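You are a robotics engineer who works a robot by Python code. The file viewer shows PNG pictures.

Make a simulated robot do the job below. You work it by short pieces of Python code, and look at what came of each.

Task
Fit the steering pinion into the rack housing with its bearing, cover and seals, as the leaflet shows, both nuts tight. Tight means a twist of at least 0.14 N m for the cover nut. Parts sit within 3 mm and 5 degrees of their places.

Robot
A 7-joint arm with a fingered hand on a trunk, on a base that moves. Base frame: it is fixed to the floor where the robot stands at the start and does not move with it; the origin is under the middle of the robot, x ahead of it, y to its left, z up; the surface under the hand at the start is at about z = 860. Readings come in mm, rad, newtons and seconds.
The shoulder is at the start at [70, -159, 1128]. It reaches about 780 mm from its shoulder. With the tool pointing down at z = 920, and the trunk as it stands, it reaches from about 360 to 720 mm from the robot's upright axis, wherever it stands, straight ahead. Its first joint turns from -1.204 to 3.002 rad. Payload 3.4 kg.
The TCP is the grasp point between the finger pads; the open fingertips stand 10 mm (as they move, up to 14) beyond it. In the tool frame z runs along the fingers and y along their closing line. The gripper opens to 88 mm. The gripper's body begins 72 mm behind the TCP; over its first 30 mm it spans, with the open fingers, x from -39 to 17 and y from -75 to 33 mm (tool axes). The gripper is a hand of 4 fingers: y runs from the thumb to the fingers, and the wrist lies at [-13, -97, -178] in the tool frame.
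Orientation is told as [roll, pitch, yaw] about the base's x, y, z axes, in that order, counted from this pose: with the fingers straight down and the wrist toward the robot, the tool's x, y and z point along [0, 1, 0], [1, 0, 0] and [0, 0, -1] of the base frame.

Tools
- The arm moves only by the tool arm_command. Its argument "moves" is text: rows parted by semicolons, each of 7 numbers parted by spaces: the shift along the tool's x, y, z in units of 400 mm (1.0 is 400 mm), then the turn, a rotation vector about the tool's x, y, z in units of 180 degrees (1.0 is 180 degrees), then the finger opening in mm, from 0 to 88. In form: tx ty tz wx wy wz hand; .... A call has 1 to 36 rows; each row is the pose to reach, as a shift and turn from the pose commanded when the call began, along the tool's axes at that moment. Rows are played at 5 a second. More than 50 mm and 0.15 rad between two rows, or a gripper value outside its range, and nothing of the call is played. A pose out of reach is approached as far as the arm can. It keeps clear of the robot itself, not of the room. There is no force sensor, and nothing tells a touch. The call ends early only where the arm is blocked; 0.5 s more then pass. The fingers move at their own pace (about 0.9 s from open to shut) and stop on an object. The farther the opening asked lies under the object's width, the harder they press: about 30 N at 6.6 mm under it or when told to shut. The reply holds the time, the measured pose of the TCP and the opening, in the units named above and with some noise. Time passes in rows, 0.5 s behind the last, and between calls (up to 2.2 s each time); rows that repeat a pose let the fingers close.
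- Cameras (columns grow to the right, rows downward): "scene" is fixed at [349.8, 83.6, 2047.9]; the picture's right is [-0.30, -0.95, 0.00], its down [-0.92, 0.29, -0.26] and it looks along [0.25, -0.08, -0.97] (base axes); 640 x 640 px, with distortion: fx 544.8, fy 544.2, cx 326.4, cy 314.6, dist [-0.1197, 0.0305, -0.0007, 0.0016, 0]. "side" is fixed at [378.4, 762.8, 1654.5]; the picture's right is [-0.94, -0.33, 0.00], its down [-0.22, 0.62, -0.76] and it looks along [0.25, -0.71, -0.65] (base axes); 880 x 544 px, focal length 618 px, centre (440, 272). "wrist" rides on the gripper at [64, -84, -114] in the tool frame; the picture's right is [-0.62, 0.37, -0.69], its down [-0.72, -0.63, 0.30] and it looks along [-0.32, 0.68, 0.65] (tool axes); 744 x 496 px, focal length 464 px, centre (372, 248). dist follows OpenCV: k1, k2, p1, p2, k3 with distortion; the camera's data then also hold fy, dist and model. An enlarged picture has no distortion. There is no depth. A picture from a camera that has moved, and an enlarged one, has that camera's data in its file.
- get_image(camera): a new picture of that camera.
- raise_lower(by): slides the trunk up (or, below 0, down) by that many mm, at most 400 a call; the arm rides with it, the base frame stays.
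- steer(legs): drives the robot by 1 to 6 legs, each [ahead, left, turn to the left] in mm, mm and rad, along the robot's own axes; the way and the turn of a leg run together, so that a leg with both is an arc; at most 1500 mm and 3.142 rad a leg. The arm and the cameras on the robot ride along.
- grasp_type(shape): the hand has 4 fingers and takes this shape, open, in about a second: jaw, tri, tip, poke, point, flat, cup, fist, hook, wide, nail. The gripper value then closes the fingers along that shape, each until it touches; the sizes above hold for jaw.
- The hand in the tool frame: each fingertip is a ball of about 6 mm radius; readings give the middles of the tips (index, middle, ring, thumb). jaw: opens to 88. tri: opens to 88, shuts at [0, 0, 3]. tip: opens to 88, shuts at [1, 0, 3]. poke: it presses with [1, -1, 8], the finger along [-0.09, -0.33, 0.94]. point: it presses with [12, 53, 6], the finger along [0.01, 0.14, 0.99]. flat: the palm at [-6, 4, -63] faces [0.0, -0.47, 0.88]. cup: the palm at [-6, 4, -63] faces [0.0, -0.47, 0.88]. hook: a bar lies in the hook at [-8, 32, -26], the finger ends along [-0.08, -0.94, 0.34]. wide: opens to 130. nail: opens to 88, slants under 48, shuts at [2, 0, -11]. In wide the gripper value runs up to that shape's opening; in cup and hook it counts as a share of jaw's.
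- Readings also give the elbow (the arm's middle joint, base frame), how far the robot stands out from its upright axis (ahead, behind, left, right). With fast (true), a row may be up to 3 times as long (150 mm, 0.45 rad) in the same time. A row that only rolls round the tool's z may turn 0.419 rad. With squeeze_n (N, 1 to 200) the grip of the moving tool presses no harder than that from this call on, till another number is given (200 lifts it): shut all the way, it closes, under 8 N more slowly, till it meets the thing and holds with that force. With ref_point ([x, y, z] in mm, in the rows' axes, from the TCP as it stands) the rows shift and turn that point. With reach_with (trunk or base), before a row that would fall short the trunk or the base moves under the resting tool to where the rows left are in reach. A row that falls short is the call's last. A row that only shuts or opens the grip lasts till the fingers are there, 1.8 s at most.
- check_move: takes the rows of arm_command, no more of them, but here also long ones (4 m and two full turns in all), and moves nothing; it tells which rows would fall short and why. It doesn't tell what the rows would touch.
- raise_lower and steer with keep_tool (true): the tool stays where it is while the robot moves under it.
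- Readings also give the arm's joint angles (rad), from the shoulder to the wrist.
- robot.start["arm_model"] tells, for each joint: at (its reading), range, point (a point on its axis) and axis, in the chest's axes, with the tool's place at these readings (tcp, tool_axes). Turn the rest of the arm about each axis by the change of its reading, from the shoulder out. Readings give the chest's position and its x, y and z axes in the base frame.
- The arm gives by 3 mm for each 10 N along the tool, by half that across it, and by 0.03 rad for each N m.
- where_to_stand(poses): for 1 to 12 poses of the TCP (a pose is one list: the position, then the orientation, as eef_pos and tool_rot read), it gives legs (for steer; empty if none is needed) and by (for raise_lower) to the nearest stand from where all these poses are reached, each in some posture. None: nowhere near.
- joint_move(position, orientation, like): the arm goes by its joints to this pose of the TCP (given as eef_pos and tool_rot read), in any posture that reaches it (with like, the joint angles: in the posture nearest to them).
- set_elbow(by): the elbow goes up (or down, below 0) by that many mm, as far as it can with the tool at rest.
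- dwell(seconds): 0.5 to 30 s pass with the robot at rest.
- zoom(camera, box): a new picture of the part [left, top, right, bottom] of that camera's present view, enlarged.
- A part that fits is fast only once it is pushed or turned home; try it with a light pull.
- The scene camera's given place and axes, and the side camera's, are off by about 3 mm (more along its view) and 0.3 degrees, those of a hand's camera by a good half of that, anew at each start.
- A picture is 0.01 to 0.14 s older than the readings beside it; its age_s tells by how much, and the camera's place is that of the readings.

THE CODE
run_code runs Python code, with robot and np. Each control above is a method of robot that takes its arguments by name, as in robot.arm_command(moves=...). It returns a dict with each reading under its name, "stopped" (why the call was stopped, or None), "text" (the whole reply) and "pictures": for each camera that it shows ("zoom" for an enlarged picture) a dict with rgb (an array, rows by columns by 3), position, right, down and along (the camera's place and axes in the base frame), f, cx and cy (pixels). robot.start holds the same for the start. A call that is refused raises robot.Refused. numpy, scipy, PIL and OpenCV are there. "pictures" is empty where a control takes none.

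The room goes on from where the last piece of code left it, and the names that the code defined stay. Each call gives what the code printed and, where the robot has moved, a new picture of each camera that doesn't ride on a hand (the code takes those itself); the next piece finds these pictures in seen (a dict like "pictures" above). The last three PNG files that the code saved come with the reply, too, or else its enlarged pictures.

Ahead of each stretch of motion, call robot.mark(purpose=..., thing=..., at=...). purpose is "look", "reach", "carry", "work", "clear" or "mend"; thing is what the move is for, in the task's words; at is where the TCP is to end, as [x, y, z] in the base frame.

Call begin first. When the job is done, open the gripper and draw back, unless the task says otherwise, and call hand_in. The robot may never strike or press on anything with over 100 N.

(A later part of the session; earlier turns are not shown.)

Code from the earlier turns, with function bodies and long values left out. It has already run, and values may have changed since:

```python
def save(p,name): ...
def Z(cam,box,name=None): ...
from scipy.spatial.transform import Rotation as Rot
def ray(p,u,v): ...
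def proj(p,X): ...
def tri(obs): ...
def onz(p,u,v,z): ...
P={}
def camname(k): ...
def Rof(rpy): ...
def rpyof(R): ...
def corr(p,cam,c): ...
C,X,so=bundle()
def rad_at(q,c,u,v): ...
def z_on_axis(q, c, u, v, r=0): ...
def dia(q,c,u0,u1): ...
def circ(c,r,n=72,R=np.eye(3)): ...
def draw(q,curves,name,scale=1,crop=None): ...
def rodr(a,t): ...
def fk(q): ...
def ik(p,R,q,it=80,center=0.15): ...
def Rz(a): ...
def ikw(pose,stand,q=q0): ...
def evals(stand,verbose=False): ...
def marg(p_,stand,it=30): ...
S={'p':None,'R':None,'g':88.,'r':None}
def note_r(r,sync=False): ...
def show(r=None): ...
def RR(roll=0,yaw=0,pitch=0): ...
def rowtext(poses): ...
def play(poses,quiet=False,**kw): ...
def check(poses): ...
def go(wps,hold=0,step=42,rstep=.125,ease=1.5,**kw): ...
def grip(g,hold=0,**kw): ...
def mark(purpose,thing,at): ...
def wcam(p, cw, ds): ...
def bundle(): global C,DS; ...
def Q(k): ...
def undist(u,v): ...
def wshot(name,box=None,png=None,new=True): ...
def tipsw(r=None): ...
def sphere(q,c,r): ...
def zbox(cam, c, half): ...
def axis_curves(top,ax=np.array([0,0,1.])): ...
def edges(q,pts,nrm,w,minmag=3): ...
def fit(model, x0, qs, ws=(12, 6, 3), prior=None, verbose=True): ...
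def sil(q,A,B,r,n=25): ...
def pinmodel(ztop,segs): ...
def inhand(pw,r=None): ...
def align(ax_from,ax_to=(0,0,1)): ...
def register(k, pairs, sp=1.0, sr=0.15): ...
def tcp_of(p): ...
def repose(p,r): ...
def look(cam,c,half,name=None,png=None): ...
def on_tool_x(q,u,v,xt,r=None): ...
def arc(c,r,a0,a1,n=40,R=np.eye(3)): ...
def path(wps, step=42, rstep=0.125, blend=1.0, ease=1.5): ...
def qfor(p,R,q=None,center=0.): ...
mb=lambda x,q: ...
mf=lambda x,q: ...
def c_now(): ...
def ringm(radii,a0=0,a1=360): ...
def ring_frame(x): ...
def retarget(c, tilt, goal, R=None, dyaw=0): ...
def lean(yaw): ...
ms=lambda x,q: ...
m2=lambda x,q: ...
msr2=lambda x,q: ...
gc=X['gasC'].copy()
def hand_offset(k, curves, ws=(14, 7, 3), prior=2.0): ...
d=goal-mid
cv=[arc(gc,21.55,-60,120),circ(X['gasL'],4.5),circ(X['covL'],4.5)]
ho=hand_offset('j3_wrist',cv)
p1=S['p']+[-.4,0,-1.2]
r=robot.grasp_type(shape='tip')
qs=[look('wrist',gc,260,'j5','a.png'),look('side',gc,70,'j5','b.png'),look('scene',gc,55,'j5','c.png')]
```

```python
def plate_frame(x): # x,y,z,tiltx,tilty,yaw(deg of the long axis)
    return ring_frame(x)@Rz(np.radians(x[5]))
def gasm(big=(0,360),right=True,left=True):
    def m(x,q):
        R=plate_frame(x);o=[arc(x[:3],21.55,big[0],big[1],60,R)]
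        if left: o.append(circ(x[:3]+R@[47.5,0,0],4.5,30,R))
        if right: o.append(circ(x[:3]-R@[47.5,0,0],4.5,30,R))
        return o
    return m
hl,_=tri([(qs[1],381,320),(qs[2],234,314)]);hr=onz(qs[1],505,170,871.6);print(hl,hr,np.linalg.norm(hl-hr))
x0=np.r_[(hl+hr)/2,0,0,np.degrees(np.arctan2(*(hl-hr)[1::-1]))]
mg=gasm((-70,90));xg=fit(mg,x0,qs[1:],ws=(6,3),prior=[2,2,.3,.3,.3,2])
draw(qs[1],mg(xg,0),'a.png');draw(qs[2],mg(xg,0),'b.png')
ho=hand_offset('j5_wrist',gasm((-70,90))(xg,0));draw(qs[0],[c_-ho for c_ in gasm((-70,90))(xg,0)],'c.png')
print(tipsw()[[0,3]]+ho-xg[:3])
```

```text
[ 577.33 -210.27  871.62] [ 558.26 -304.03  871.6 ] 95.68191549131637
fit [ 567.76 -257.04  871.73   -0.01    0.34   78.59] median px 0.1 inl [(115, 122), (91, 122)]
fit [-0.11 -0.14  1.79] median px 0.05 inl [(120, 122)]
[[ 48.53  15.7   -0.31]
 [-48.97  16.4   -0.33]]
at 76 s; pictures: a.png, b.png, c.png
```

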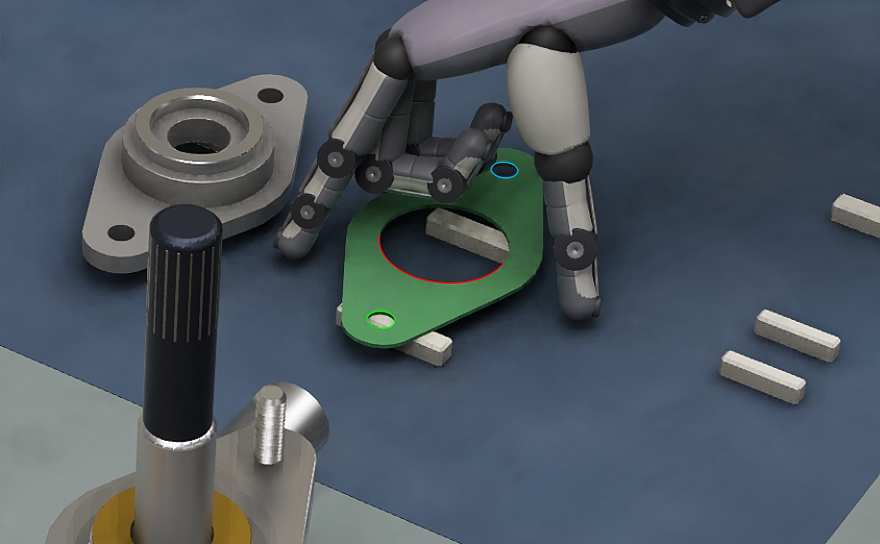

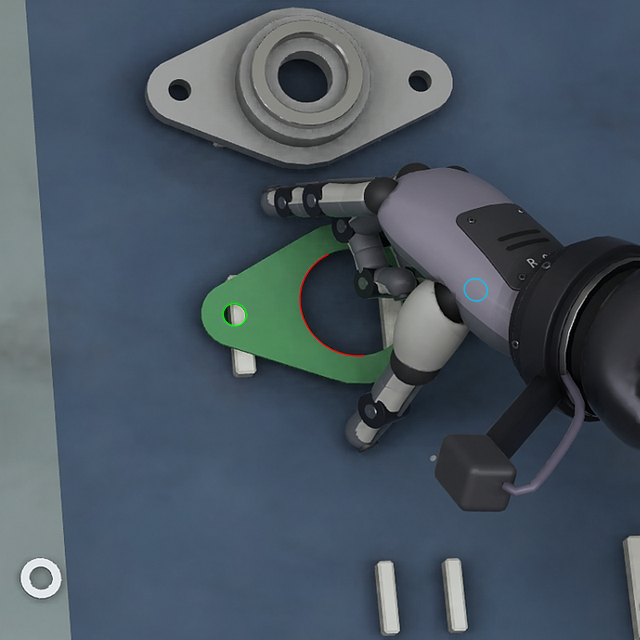

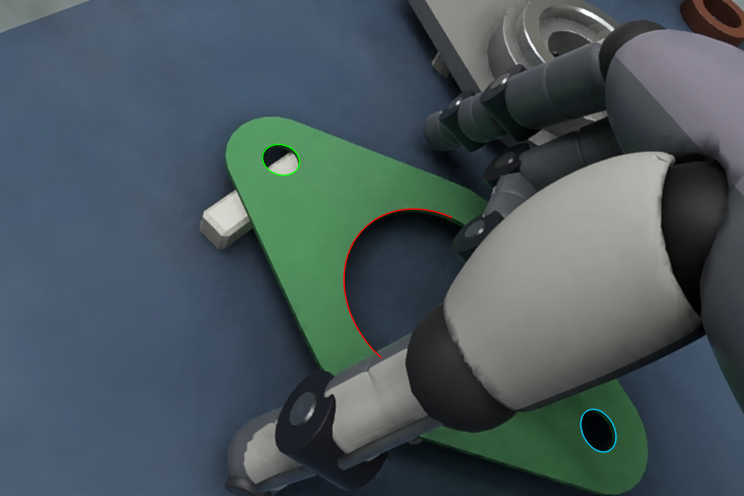

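```python
q=Q('j4_side')
a,b=onz(q,343,302,870),onz(q,446,343,870);print('left batten',a,b,np.linalg.norm(a-b))
a2=onz(Q('j5_side'),433,212,870);print('right far end',a2,'near end',a2+b-a,'rel gasket',a2+b-a-xg[:3],np.linalg.norm((a2+b-a-xg[:3])[:2]))
```

```text
left batten [ 591.73 -217.32  870.  ] [ 554.65 -207.63  870.  ] 38.32692407542214
right far end [ 575.98 -274.82  870.  ] near end [ 538.9  -265.12  870.  ] rel gasket [-28.86  -8.08  -1.73] 29.9706284076714
at 76 s; pictures: none, as the robot has not moved
```

```python
p0=S['p'].copy();d=np.array([0.2,-16.5,0.2]);R=S['R']
r=play([(p0+d*.15,R,76),(p0+d*.55,R,76),(p0+d*.9,R,76),(p0+d,R,76),(p0+d,R,0)],squeeze_n=8)
qs=[look('wrist',xg[:3],260,'j6','a.png'),look('side',xg[:3],70,'j6','b.png'),look('scene',xg[:3],55,'j6','c.png')]
```

```text
t 78.5 pos [ 567.5 -259.6  870.6] rpy deg [25.21  0.    0.11] w 55.8 stopped None | err [ 1.02  0.2  -1.15] [0.21 0.   0.11]
   tips [[-0.2, 30.9, 3.6], [-6.9, -3.6, -46.0], [-20.6, -5.7, -52.3], [-0.3, -37.5, 3.5]] q [2.421, 1.97, 0.524, 2.213, 1.222, 0.803, -2.522]
at 78 s; pictures: scene, side, a.png, b.png, c.png
```

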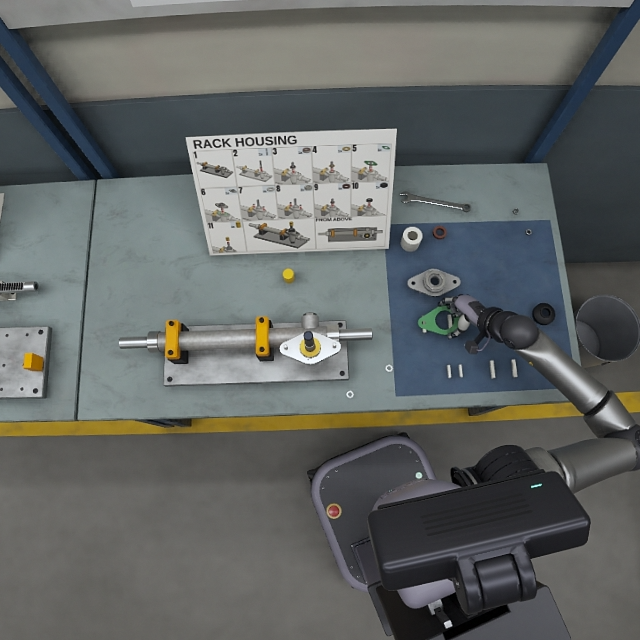

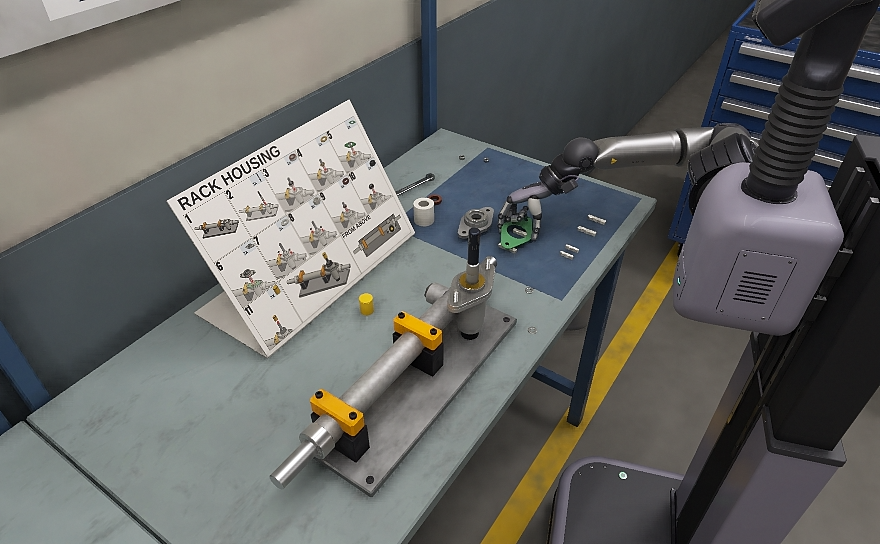

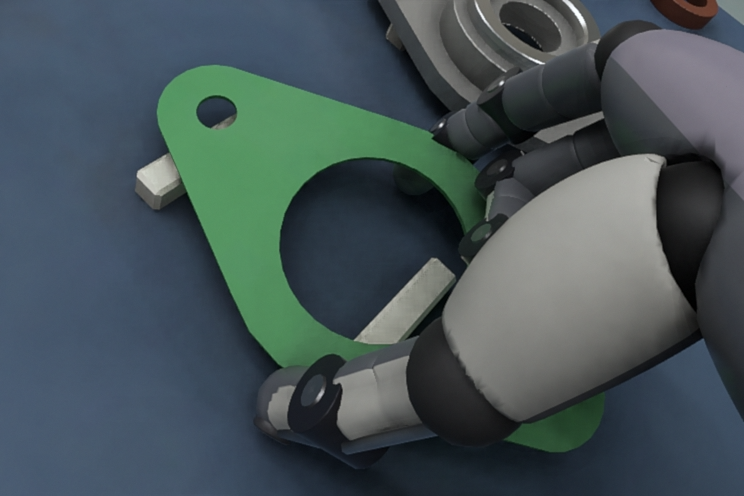

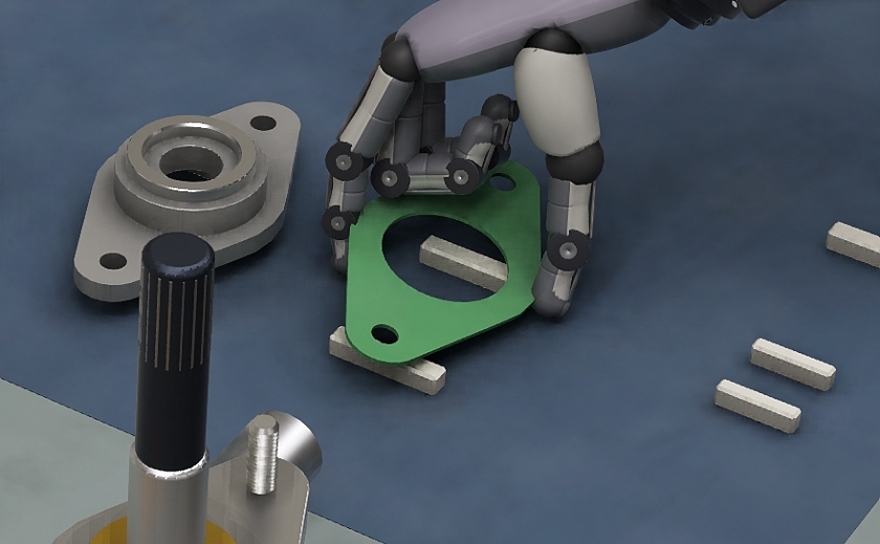

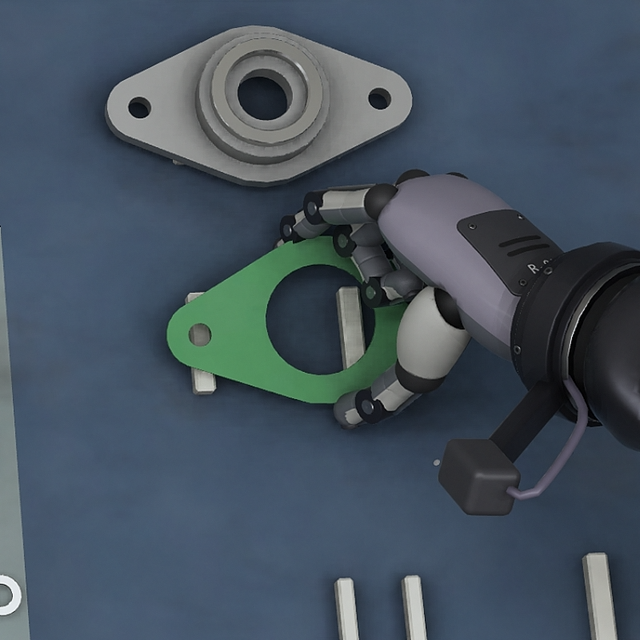

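```python
hl,e=tri([(qs[1],385,334),(qs[2],200,334)]);cc,e2=tri([(qs[1],445,258),(qs[2],320,319)]);print(hl,e,cc,e2,np.linalg.norm(hl-cc))
u=(hl-cc)/np.linalg.norm(hl-cc)
x0=np.r_[cc,-17,4,np.degrees(np.arctan2(u[1],u[0]))]
mg=gasm((-110,170));xg=fit(mg,x0,qs[1:],ws=(10,6,3))
draw(qs[1],mg(xg,0),'a.png');draw(qs[2],mg(xg,0),'b.png')
Rt=Rof(S['r']['tool_rot']);print('centre in tool',inhand(xg[:3]),'axes in tool\n',Rt.T@plate_frame(xg))
```

```text
[ 574.36 -210.6   878.13] [0.17, 0.17] [ 566.15 -257.35  877.45] [0.2, 0.2] 47.47557175054603
fit [ 565.95 -257.36  878.12  -20.77    3.75   79.99] median px 0.1 inl [(121, 122), (104, 122)]
centre in tool [ 5.23 -1.55 -5.85] axes in tool
 [[ 0.89  0.07  0.45]
 [ 0.18 -0.96 -0.21]
 [ 0.42  0.26 -0.87]]
at 78 s; pictures: a.png, b.png
```

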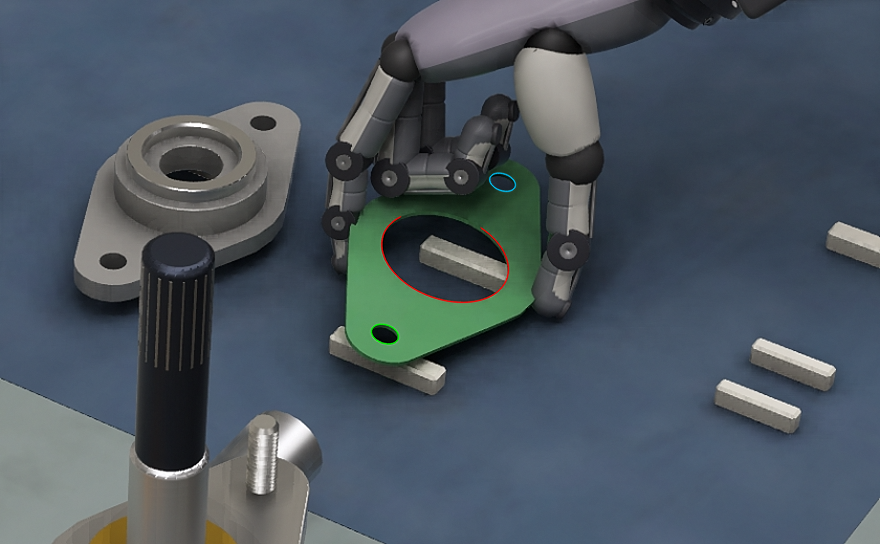

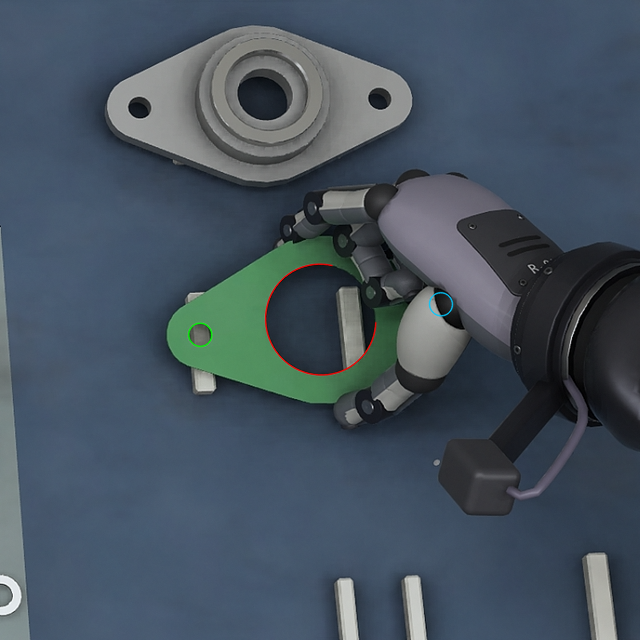

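```python
PART=inhand(xg[:3]);PARTR=Rt.T@plate_frame(xg)
uS=X['studL']-X['studR'];AZ=np.degrees(np.arctan2(uS[1],uS[0]));MS=(X['studL']+X['studR'])/2;print(AZ,MS)
Rh=Rz(np.radians(AZ-xg[5]))@S['R']
h=np.r_[MS[:2],1114]-Rh@PART
mark('carry','gasket',np.r_[MS[:2],1008]-Rh@PART)
p0=S['p'].copy()
ps=path([(p0+[0,0,30],None,None,10),([568,-190,1060],Rh,None),(h+[-4,-70,22],None,None),(h+[0,0,16],None,None,28),(h,None,None,12)],step=40,ease=1.6)
check(ps);r=play(ps)
def pose_now():
    Rt=Rof(S['r']['tool_rot']);Rp_=Rt@PARTR;n=Rp_[:,2];t=np.arctan2(np.linalg.norm(n[:2]),n[2])*n[:2]/max(np.linalg.norm(n[:2]),1e-9)*100
    x=np.r_[c_now(),t,0];u=ring_frame(x).T@Rp_[:,0];x[5]=np.degrees(np.arctan2(u[1],u[0]));return x
x0=pose_now();print(x0)
qs=[look('wrist',x0[:3],260,'j7'),look('side',x0[:3],80,'j7'),look('scene',x0[:3],55,'j7')]
xg=fit(mg,x0,qs[1:],ws=(12,6,3))
draw(qs[1],mg(xg,0),'a.png');draw(qs[2],mg(xg,0),'b.png')
```

```text
74.82077357378063 [ 572.68   50.23 1012.73]
every row is in reach
fingertips at the last pose, as now bent (base frame): [[604.0, 46.0, 1103.0], [568.0, 22.0, 1144.0], [564.0, 8.0, 1144.0], [537.0, 52.0, 1103.0]]
t 82.6 pos [ 574.8   47.7 1105.4] rpy deg [25.21  0.11 -5.16] w 55.0 stopped None | err [ 0.78 -0.14 -1.09] [0.22 0.1  0.02]
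   tips [[0.2, 30.0, 3.3], [-7.3, -1.9, -48.5], [-21.3, -4.7, -53.4], [-0.3, -37.5, 3.5]] q [2.512, 0.559, 1.107, 2.143, 1.534, 0.946, -1.182]
[ 573.47   50.07 1112.92  -20.13    5.63   74.72]
fit [ 574.1    48.   1112.24  -20.92    4.84   74.25] median px 0.35 inl [(117, 122), (95, 122)]
at 83 s; pictures: scene, side, a.png, b.png
```

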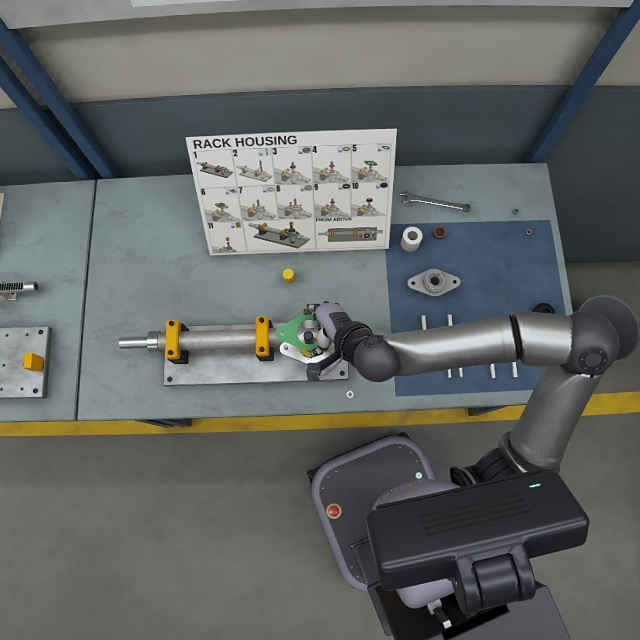

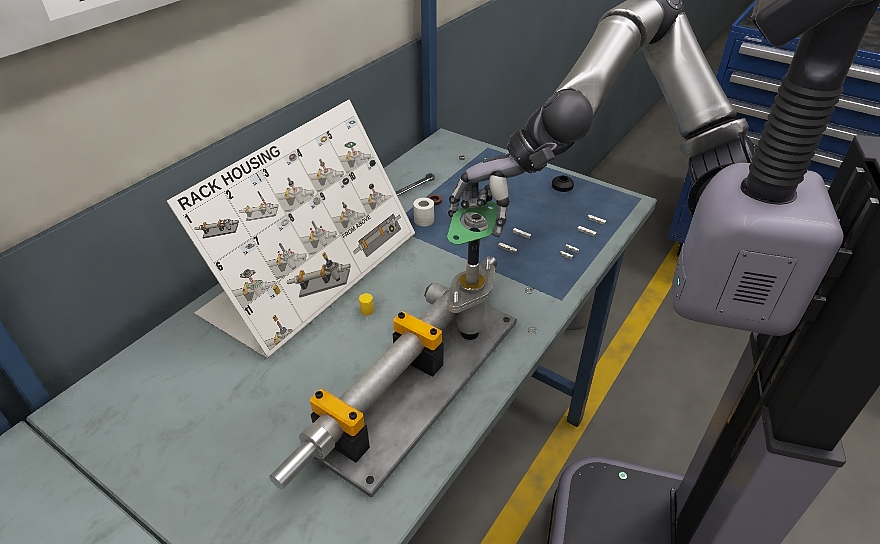

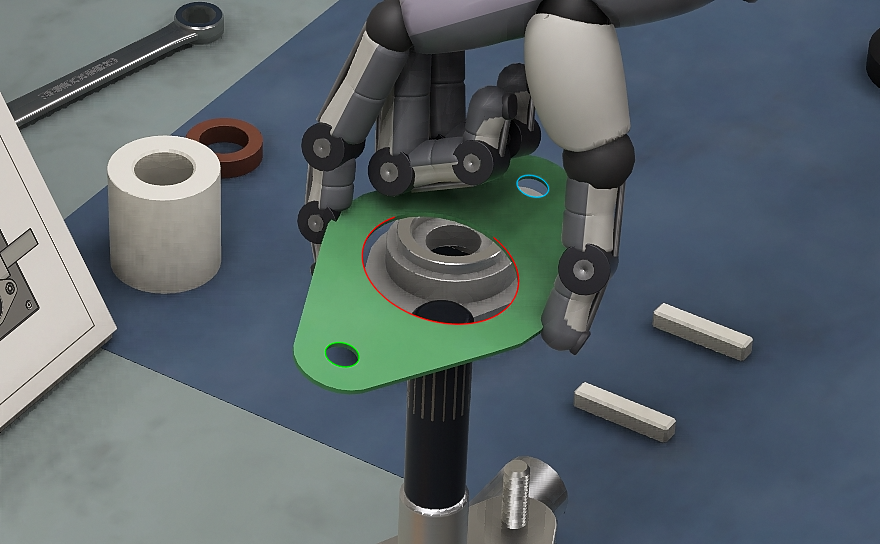

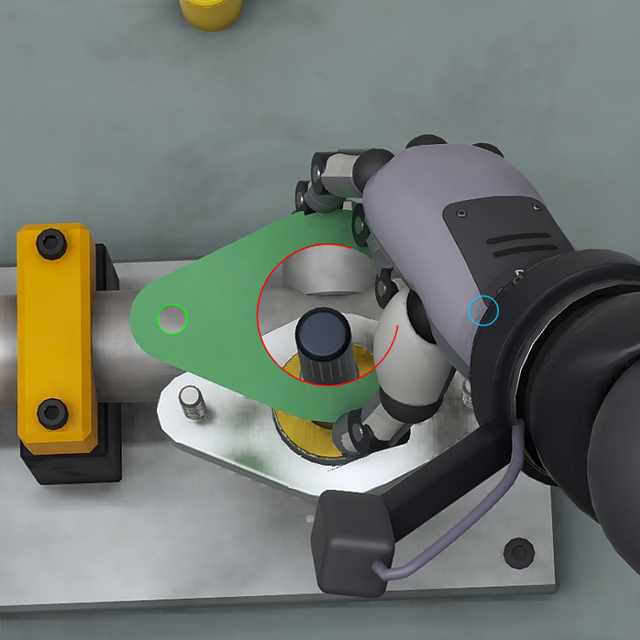

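```python
def retarget2(x,goal,az,keep_tilt=0.):
    # level the plate (keeping a slant about its long axis) and bring it to goal
    Rg_=Rz(np.radians(az))@Rot.from_euler('x',keep_tilt,degrees=True).as_matrix();Rd=Rg_@plate_frame(x).T
    arm=np.array(S['r']['eef_pos'])-x[:3]
    return S['p']+(np.array(goal)+Rd@arm)-(x[:3]+arm),Rd@S['R']
kt=np.degrees(np.arctan2(plate_frame(xg)[2,1],plate_frame(xg)[2,2]));print(kt)
PART=inhand(xg[:3]);PARTR=Rof(S['r']['tool_rot']).T@plate_frame(xg)
p1,R1=retarget2(xg,np.r_[MS[:2],1100],AZ,kt)
r=go([(p1,R1,None,10),(p1-[0,0,70],R1,None,20),(p1-[0,0,82.5],R1,None,8)],ease=1)
x0=pose_now();print(x0)
qs=[look('wrist',x0[:3],280,'j8'),look('side',x0[:3],70,'j8'),look('scene',x0[:3],50,'j8')]
mg=gasm((-100,130),right=False)
xg=fit(mg,x0,qs[1:],ws=(10,6,3),prior=[3,3,3,1,1,1])
mga=gasm()
draw(qs[1],mga(xg,0),'a.png');draw(qs[2],mga(xg,0),'b.png');draw(qs[0],mga(xg,0),'c.png')
R=plate_frame(xg);print('L',xg[:3]+R@[47.5,0,-.75]-X['studL'],'R',xg[:3]+R@[-47.5,0,-.75]-X['studR'])
```

```text
-12.286102073721901
t 84.7 pos [ 571.6   50.5 1010.4] rpy deg [24.64  0.06 -4.76] w 55.0 stopped None | err [-0.99  0.49 -1.35] [ 0.2  -0.07 -0.09]
   tips [[0.2, 30.0, 3.3], [-7.3, -1.9, -48.5], [-21.3, -4.7, -53.4], [-0.3, -37.5, 3.5]] q [2.346, 0.487, 0.986, 2.246, 1.154, 0.887, -0.876]
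[ 570.89   50.87 1017.24  -20.97    5.68   74.71]
fit [ 572.24   51.26 1017.85  -20.53    4.49   74.59] median px 0.21 inl [(91, 91), (77, 91)]
L [-0.22  0.74  4.89] R [-0.36  1.25  3.86]
at 85 s; pictures: scene, side, a.png, b.png, c.png
```

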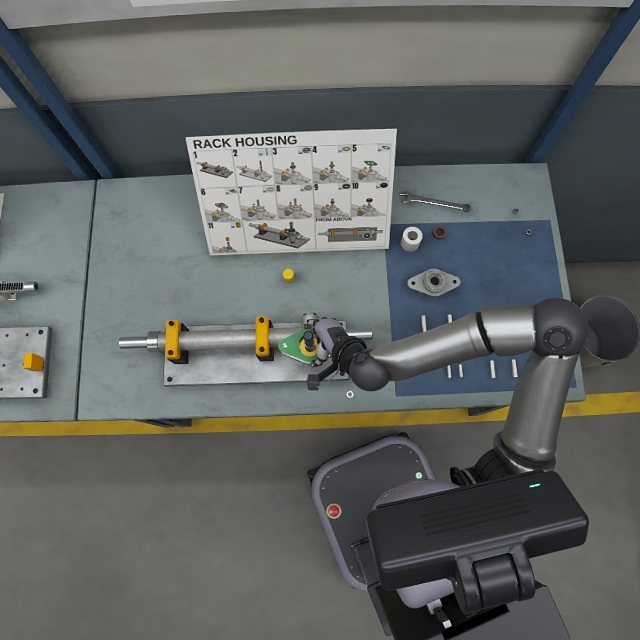

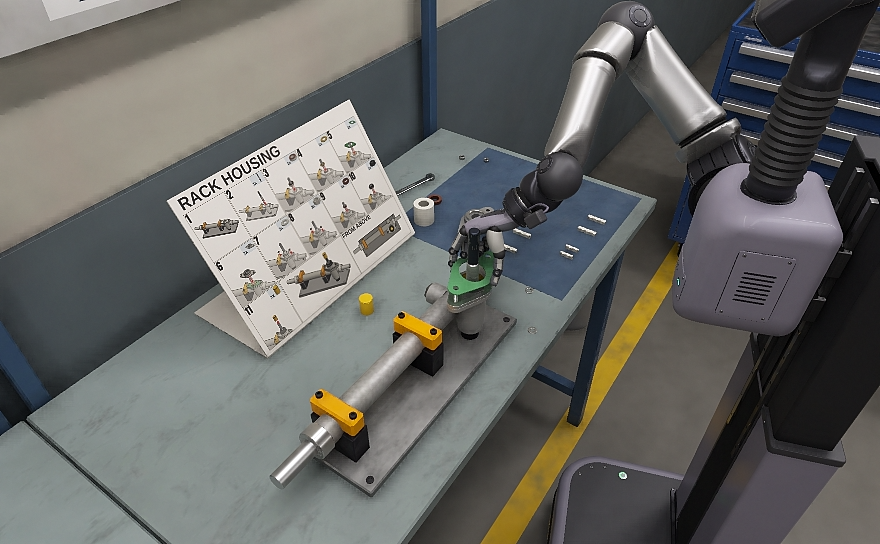

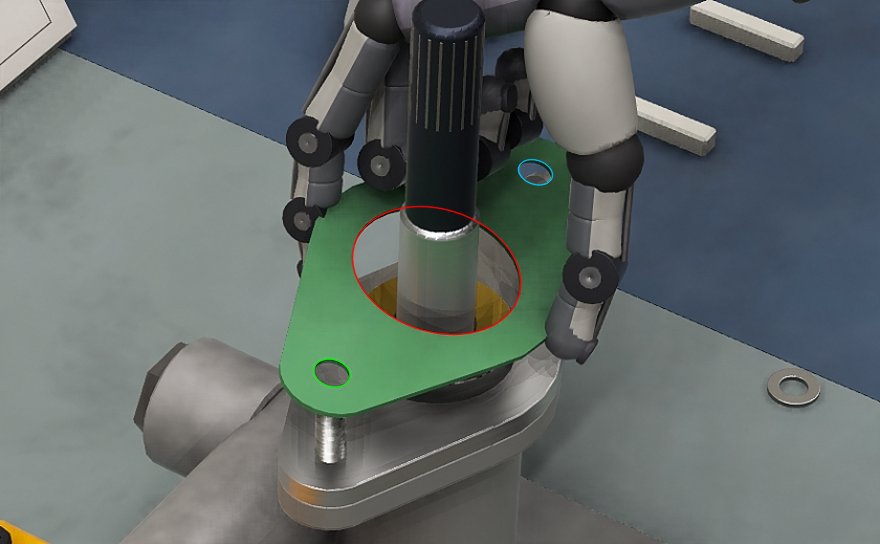

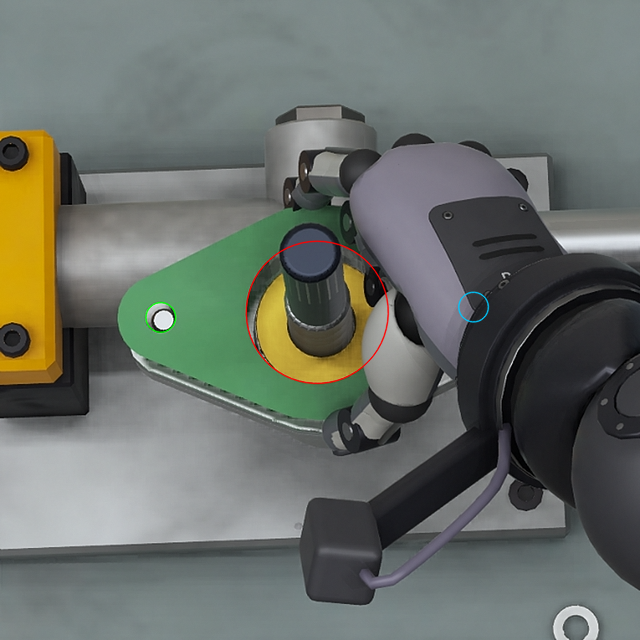

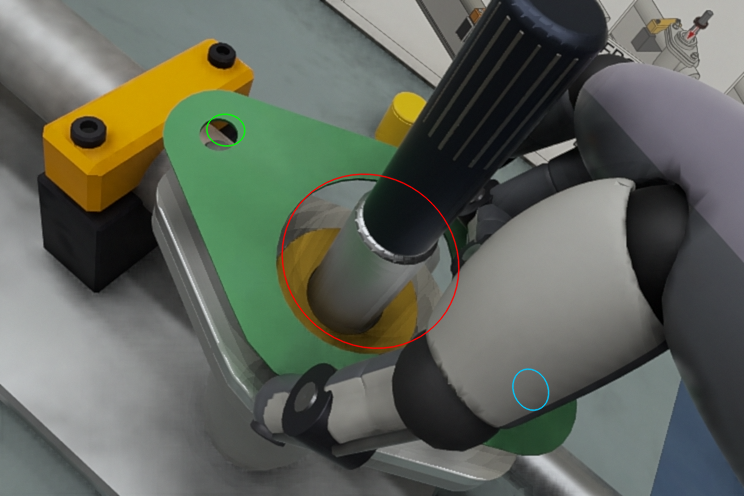

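```python
p1=S['p']+[.3,-1.0,0]
r=play([(p1-[0,0,z],S['R'],0) for z in (1.5,4,6.5,9,10.3)])
x0=xg+[.3,-1,-10.3,0,0,0]
qs=[look('wrist',x0[:3],280,'j9','c.png'),look('side',x0[:3],70,'j9'),look('scene',x0[:3],50,'j9')]
xg=fit(mg,x0,qs[1:],ws=(8,5,3),prior=[3,3,3,2,2,1])
draw(qs[1],mga(xg,0)[:1],'a.png');draw(qs[2],mga(xg,0)[:1],'b.png')
```

```text
t 86.1 pos [ 574.3   50.4 1000.5] rpy deg [24.64  0.06 -4.7 ] w 55.0 stopped None | err [ 1.41  1.39 -0.95] [ 0.2  -0.07 -0.03]
   tips [[0.2, 30.0, 3.3], [-7.3, -1.9, -48.5], [-21.3, -4.7, -53.4], [-0.3, -37.5, 3.5]] q [2.325, 0.483, 0.972, 2.251, 1.11, 0.885, -0.848]
fit [ 572.92   50.09 1008.03  -20.33    3.67   74.38] median px 0.43 inl [(90, 91), (77, 91)]
at 86 s; pictures: scene, side, c.png, a.png, b.png
```

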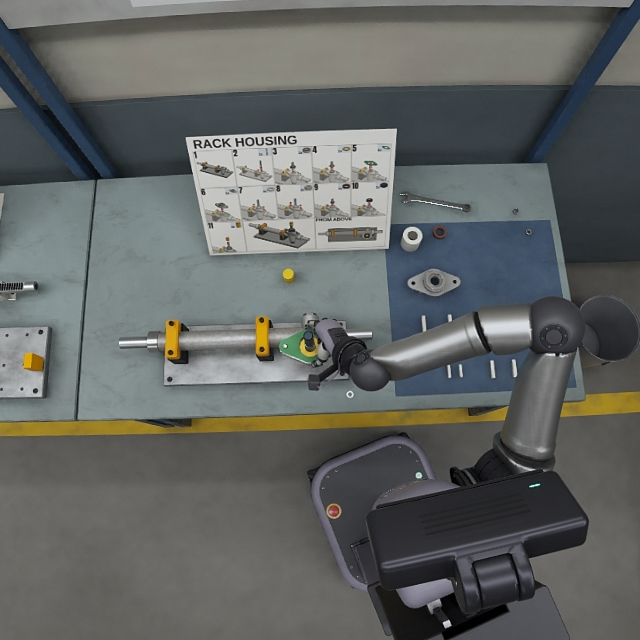

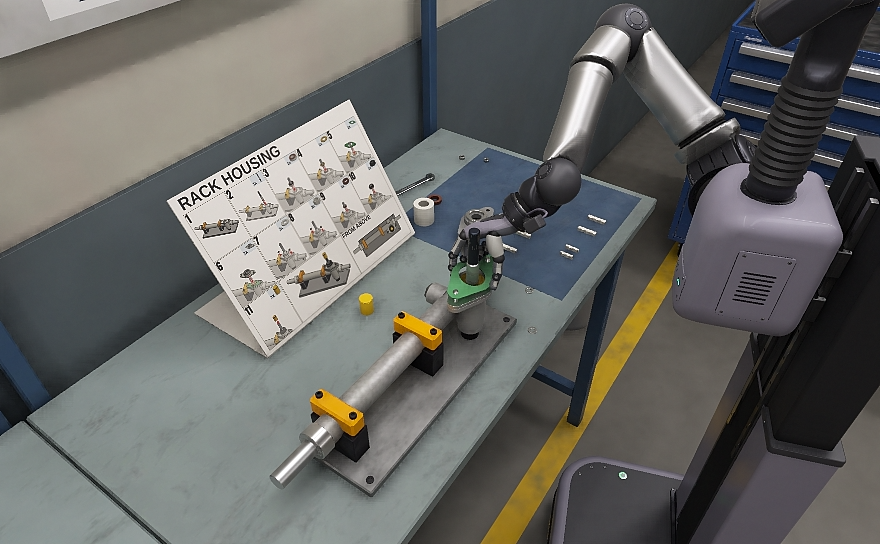

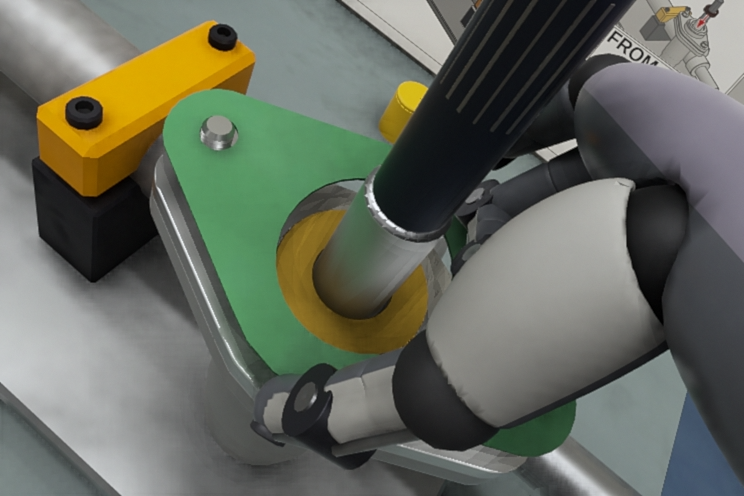

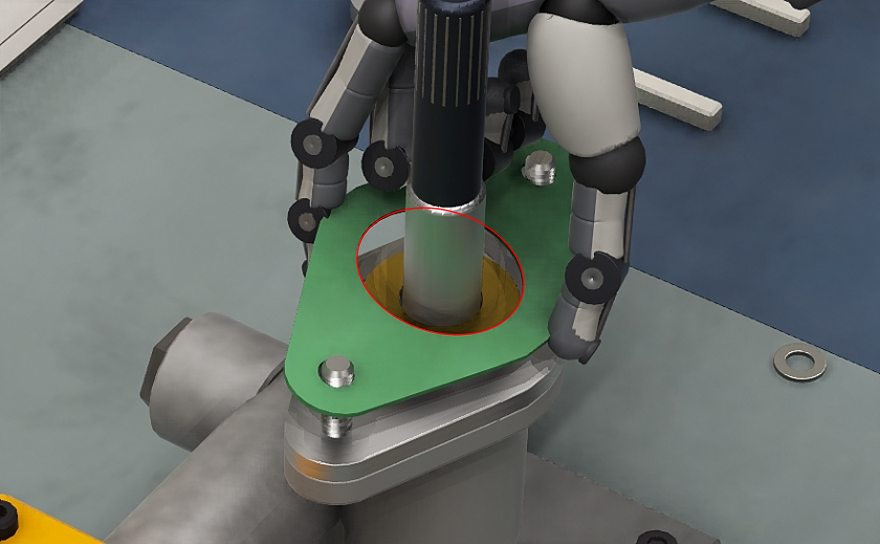

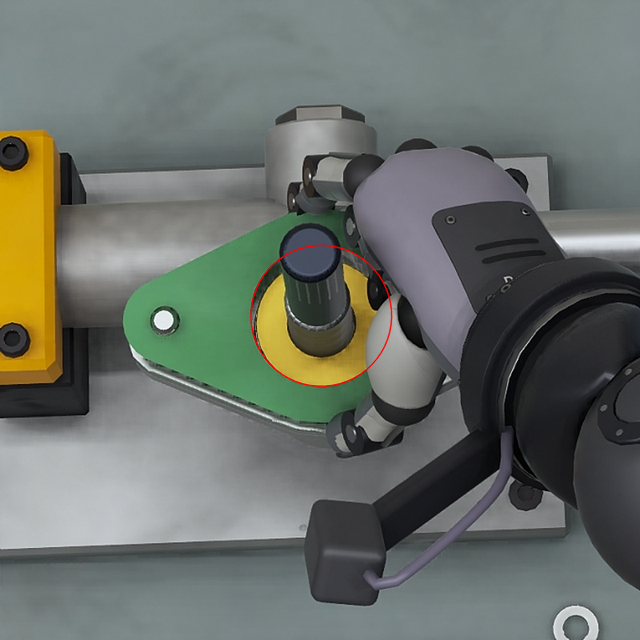

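```python
mark('clear','gasket',S['p']+[0,0,30])
r=grip(80)
c=np.r_[MS[:2],993.2]
qs=[look('wrist',c,280,'k1','c.png'),look('side',c,70,'k1'),look('scene',c,50,'k1')]
xg=fit(gasm((-100,130),right=False),np.r_[c,0,0,AZ],qs[1:],ws=(8,5,3),prior=[3,3,3,2,2,1])
draw(qs[1],mga(xg,0)[:1],'a.png');draw(qs[2],mga(xg,0)[:1],'b.png')
```

```text
t 87.6 pos [ 574.7   50.2 1000.6] rpy deg [24.64  0.06 -4.7 ] w 80.0 stopped None | err [ 1.81  1.19 -0.85] [ 0.2  -0.07 -0.03]
   tips [[-0.1, 45.1, 3.4], [-7.2, -3.2, -39.9], [-20.5, -5.4, -46.8], [0.5, -46.1, 2.0]] q [2.325, 0.483, 0.97, 2.25, 1.11, 0.885, -0.85]
fit [572.29  49.97 992.09  -1.16   0.83  74.74] median px 0.51 inl [(84, 91), (75, 91)]
at 88 s; pictures: scene, side, c.png, a.png, b.png
```

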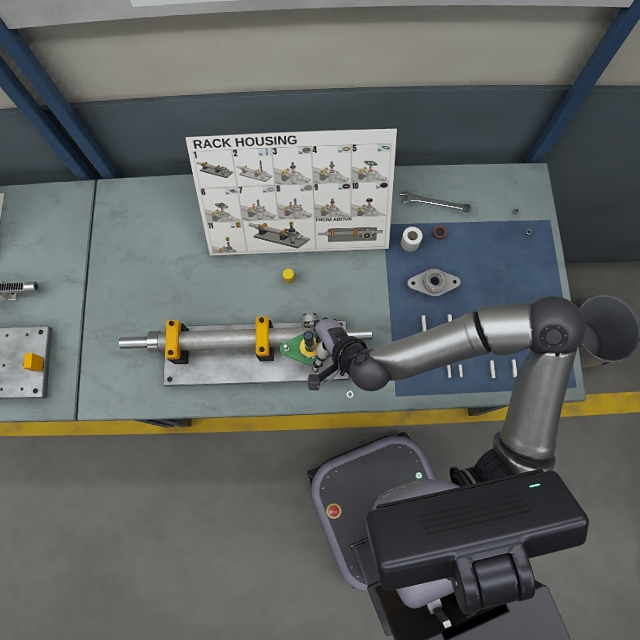

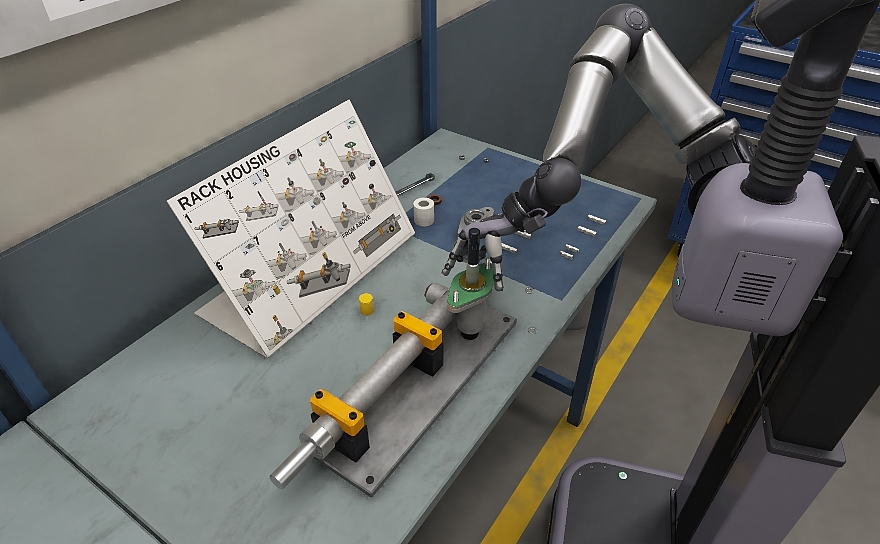

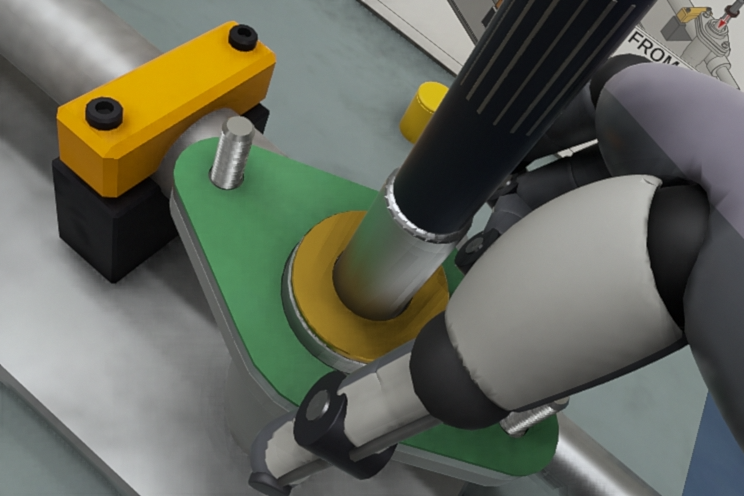

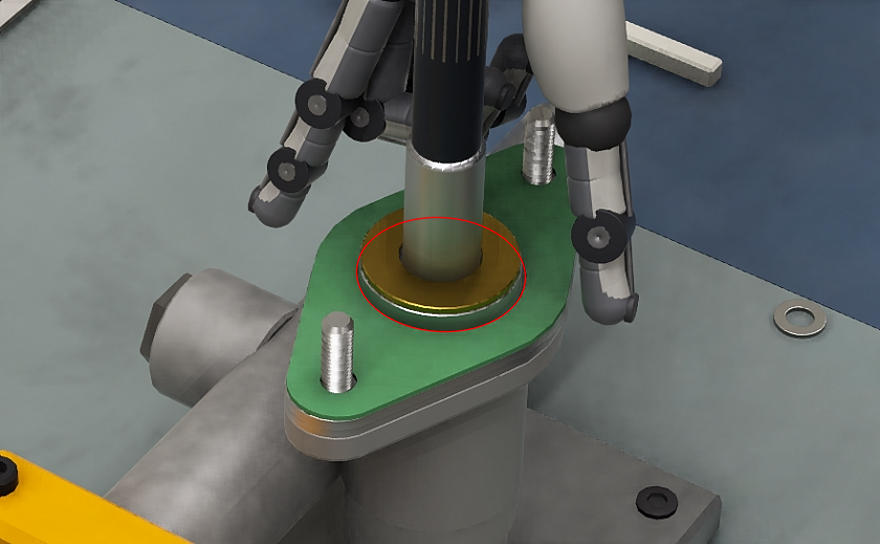

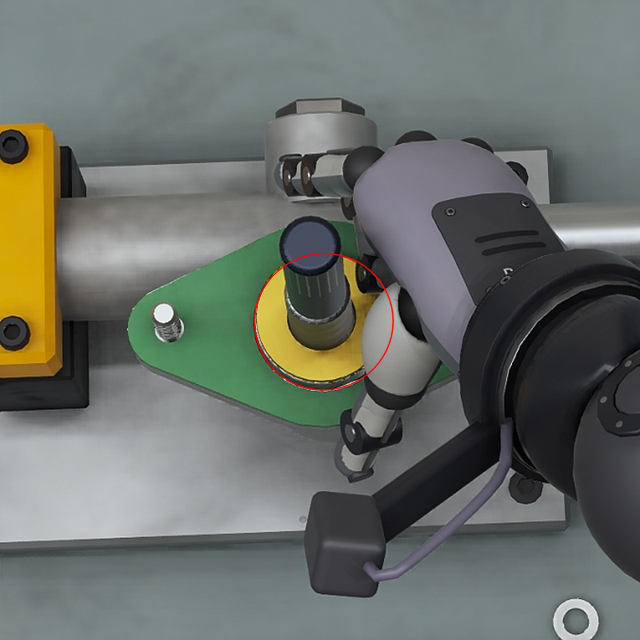

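```python
p0=S['p'].copy();cc=(X['covL']+X['covR'])/2;cc[:2]=(cc[:2]+X['covTop'][:2])/2;print(cc,X['covTop'])
Rc=RR(27,0);PINC=np.array([0,0,3.]);tg=cc+[0,0,7.6]-Rc@PINC
ps=path([(p0+[0,0,30],None,80,18),(p0+[0,0,44]+55*lean(-5),None,80,30),([630,-190,1010],Rc,66),(tg+[0,0,60],Rc,66),(tg+[0,0,26],Rc,66,20)],ease=1.5)
check(ps)
mark('reach','cover',tg)
r=play(ps)
qs=[look('wrist',cc,260,'l1'),look('side',cc,70,'l1'),look('scene',cc,55,'l1')]
ct=np.r_[cc[:2],X['covTop'][2]]
for q,n in zip(qs,'abc'): draw(q,[circ(ct,21.3),circ(X['covL'],4.5),circ(X['covR'],4.5),circ(ct-[0,0,4.2],25.6)]+[sphere(q,t,6) for t in tipsw()[[0,3]]],n+'.png')
```

```text
[ 656.55 -265.7   877.15] [ 656.52 -265.41  892.93]
every row is in reach
fingertips at the last pose, as now bent (base frame): [[702.0, -265.0, 910.0], [654.0, -291.0, 945.0], [651.0, -307.0, 945.0], [610.0, -266.0, 911.0]]
t 91.0 pos [ 659.  -267.1  913.7] rpy deg [27.1  -0.34  0.  ] w 73.8 stopped None | err [ 2.45 -0.04  0.28] [ 0.1  -0.34  0.  ]
   tips [[0.1, 39.6, 5.0], [-7.2, -3.2, -39.9], [-21.2, -5.2, -45.7], [0.0, -37.3, 2.9]] q [2.398, 1.431, 0.48, 1.899, 1.662, 0.501, -2.55]
at 91 s; pictures: scene, side, a.png, b.png, c.png
```

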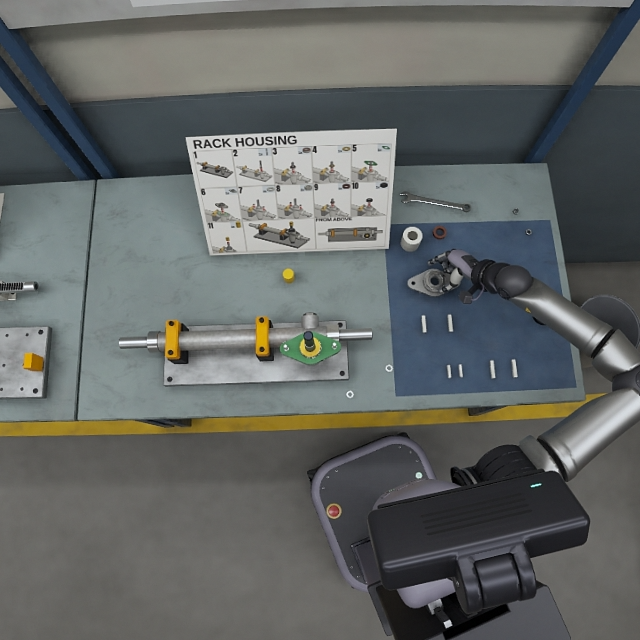

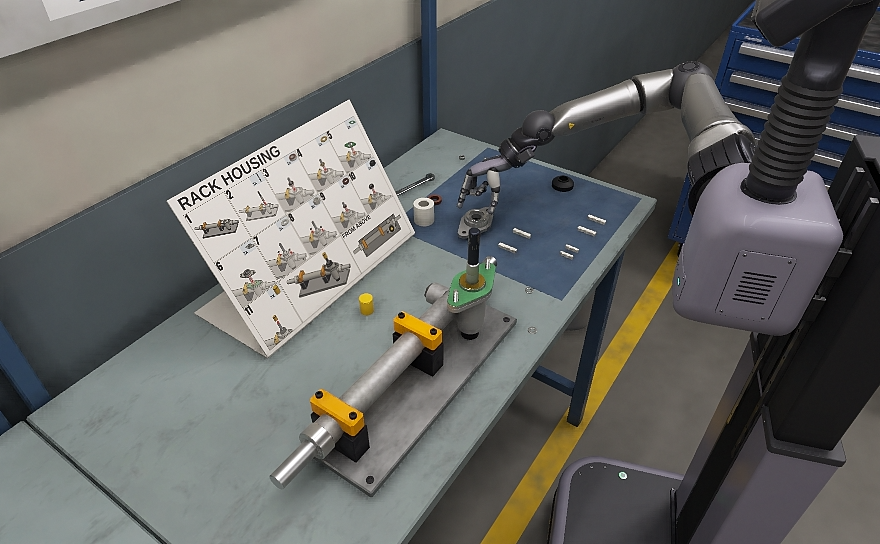

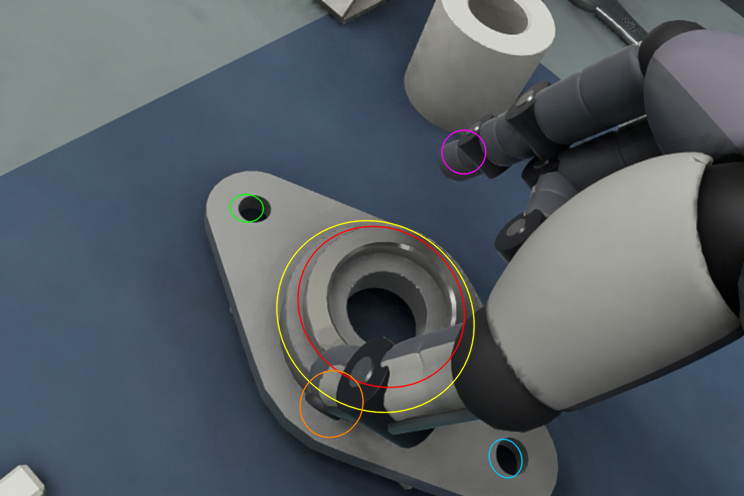

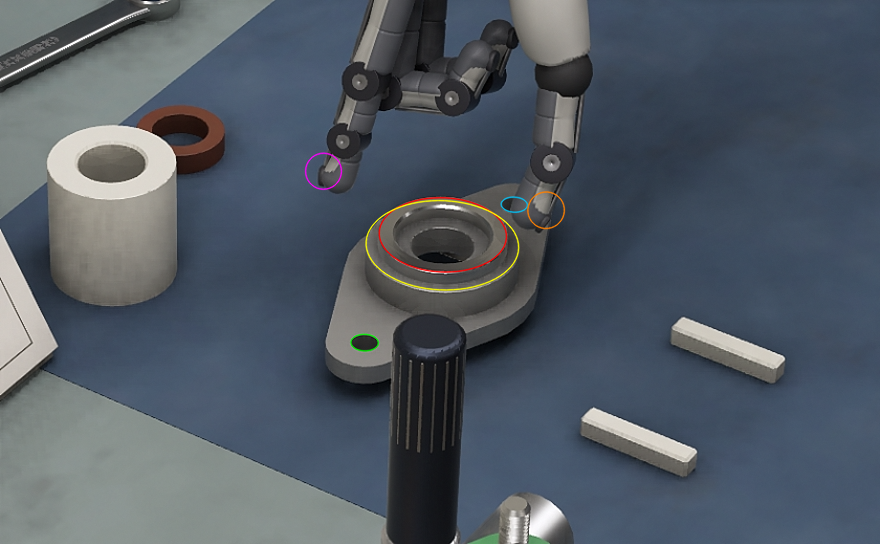

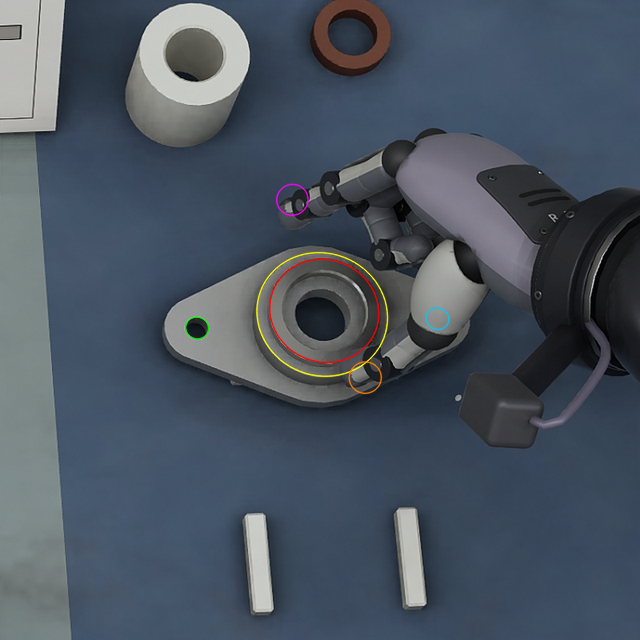

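```python
qs=[look('wrist',cc,260,'l2'),look('side',cc,70,'l2'),look('scene',cc,55,'l2')]
for q,n in zip(qs[:2],'abc'): draw(q,[circ(ct,21.3),circ(X['covL'],4.5),circ(X['covR'],4.5),circ(ct-[0,0,4.2],25.6)]+[sphere(q,t,6) for t in tipsw()[[0,3]]],n+'.png')
print(P['l2_wrist']['age_s'],P['l2_side']['age_s'])
```

```text
0.053 0.024
at 91 s; pictures: a.png, b.png
```

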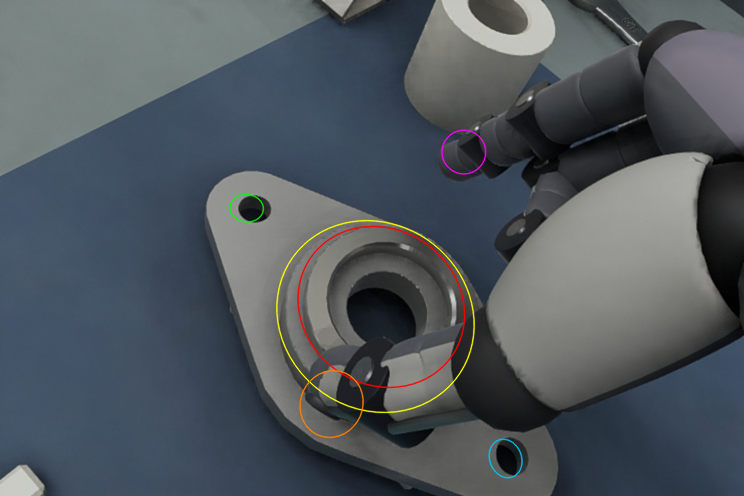

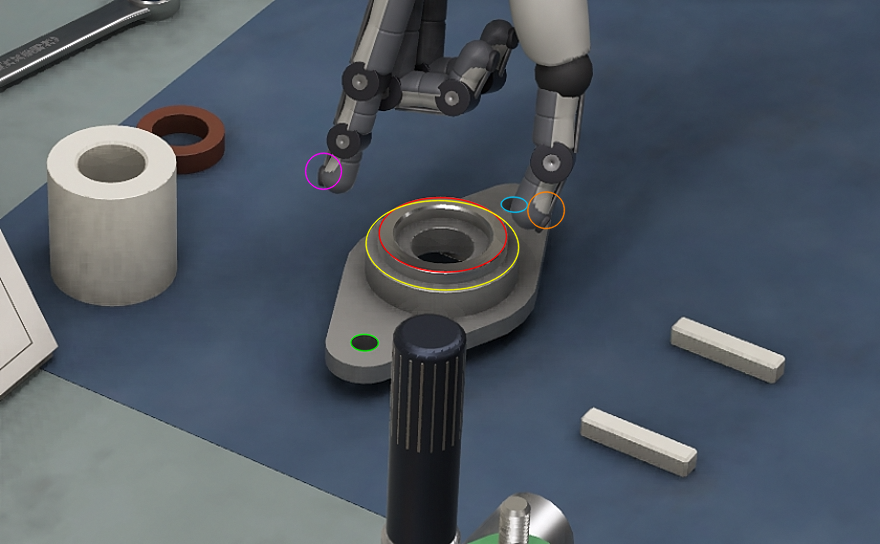

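```python
r=robot.dwell(seconds=0.5);note_r(r);show(r)
qs=[look('wrist',cc,260,'l2'),look('side',cc,70,'l2'),look('scene',cc,55,'l2')]
for q,n in zip(qs[:2],'abc'): draw(q,[circ(ct,21.3),circ(X['covL'],4.5),circ(X['covR'],4.5),circ(ct-[0,0,4.2],25.6)]+[sphere(q,t,6) for t in tipsw()[[0,3]]],n+'.png')
```

```text
t 91.7 pos [ 659.  -267.   913.9] rpy deg [27.1  -0.34  0.  ] w 65.8 stopped None | err [2.45 0.06 0.48] [ 0.1  -0.34  0.  ]
   tips [[-0.4, 40.0, 3.2], [-7.2, -3.2, -39.9], [-20.9, -5.6, -47.1], [-0.4, -39.1, 4.0]] q [2.398, 1.433, 0.48, 1.899, 1.662, 0.503, -2.55]
at 92 s; pictures: scene, side, a.png, b.png
```

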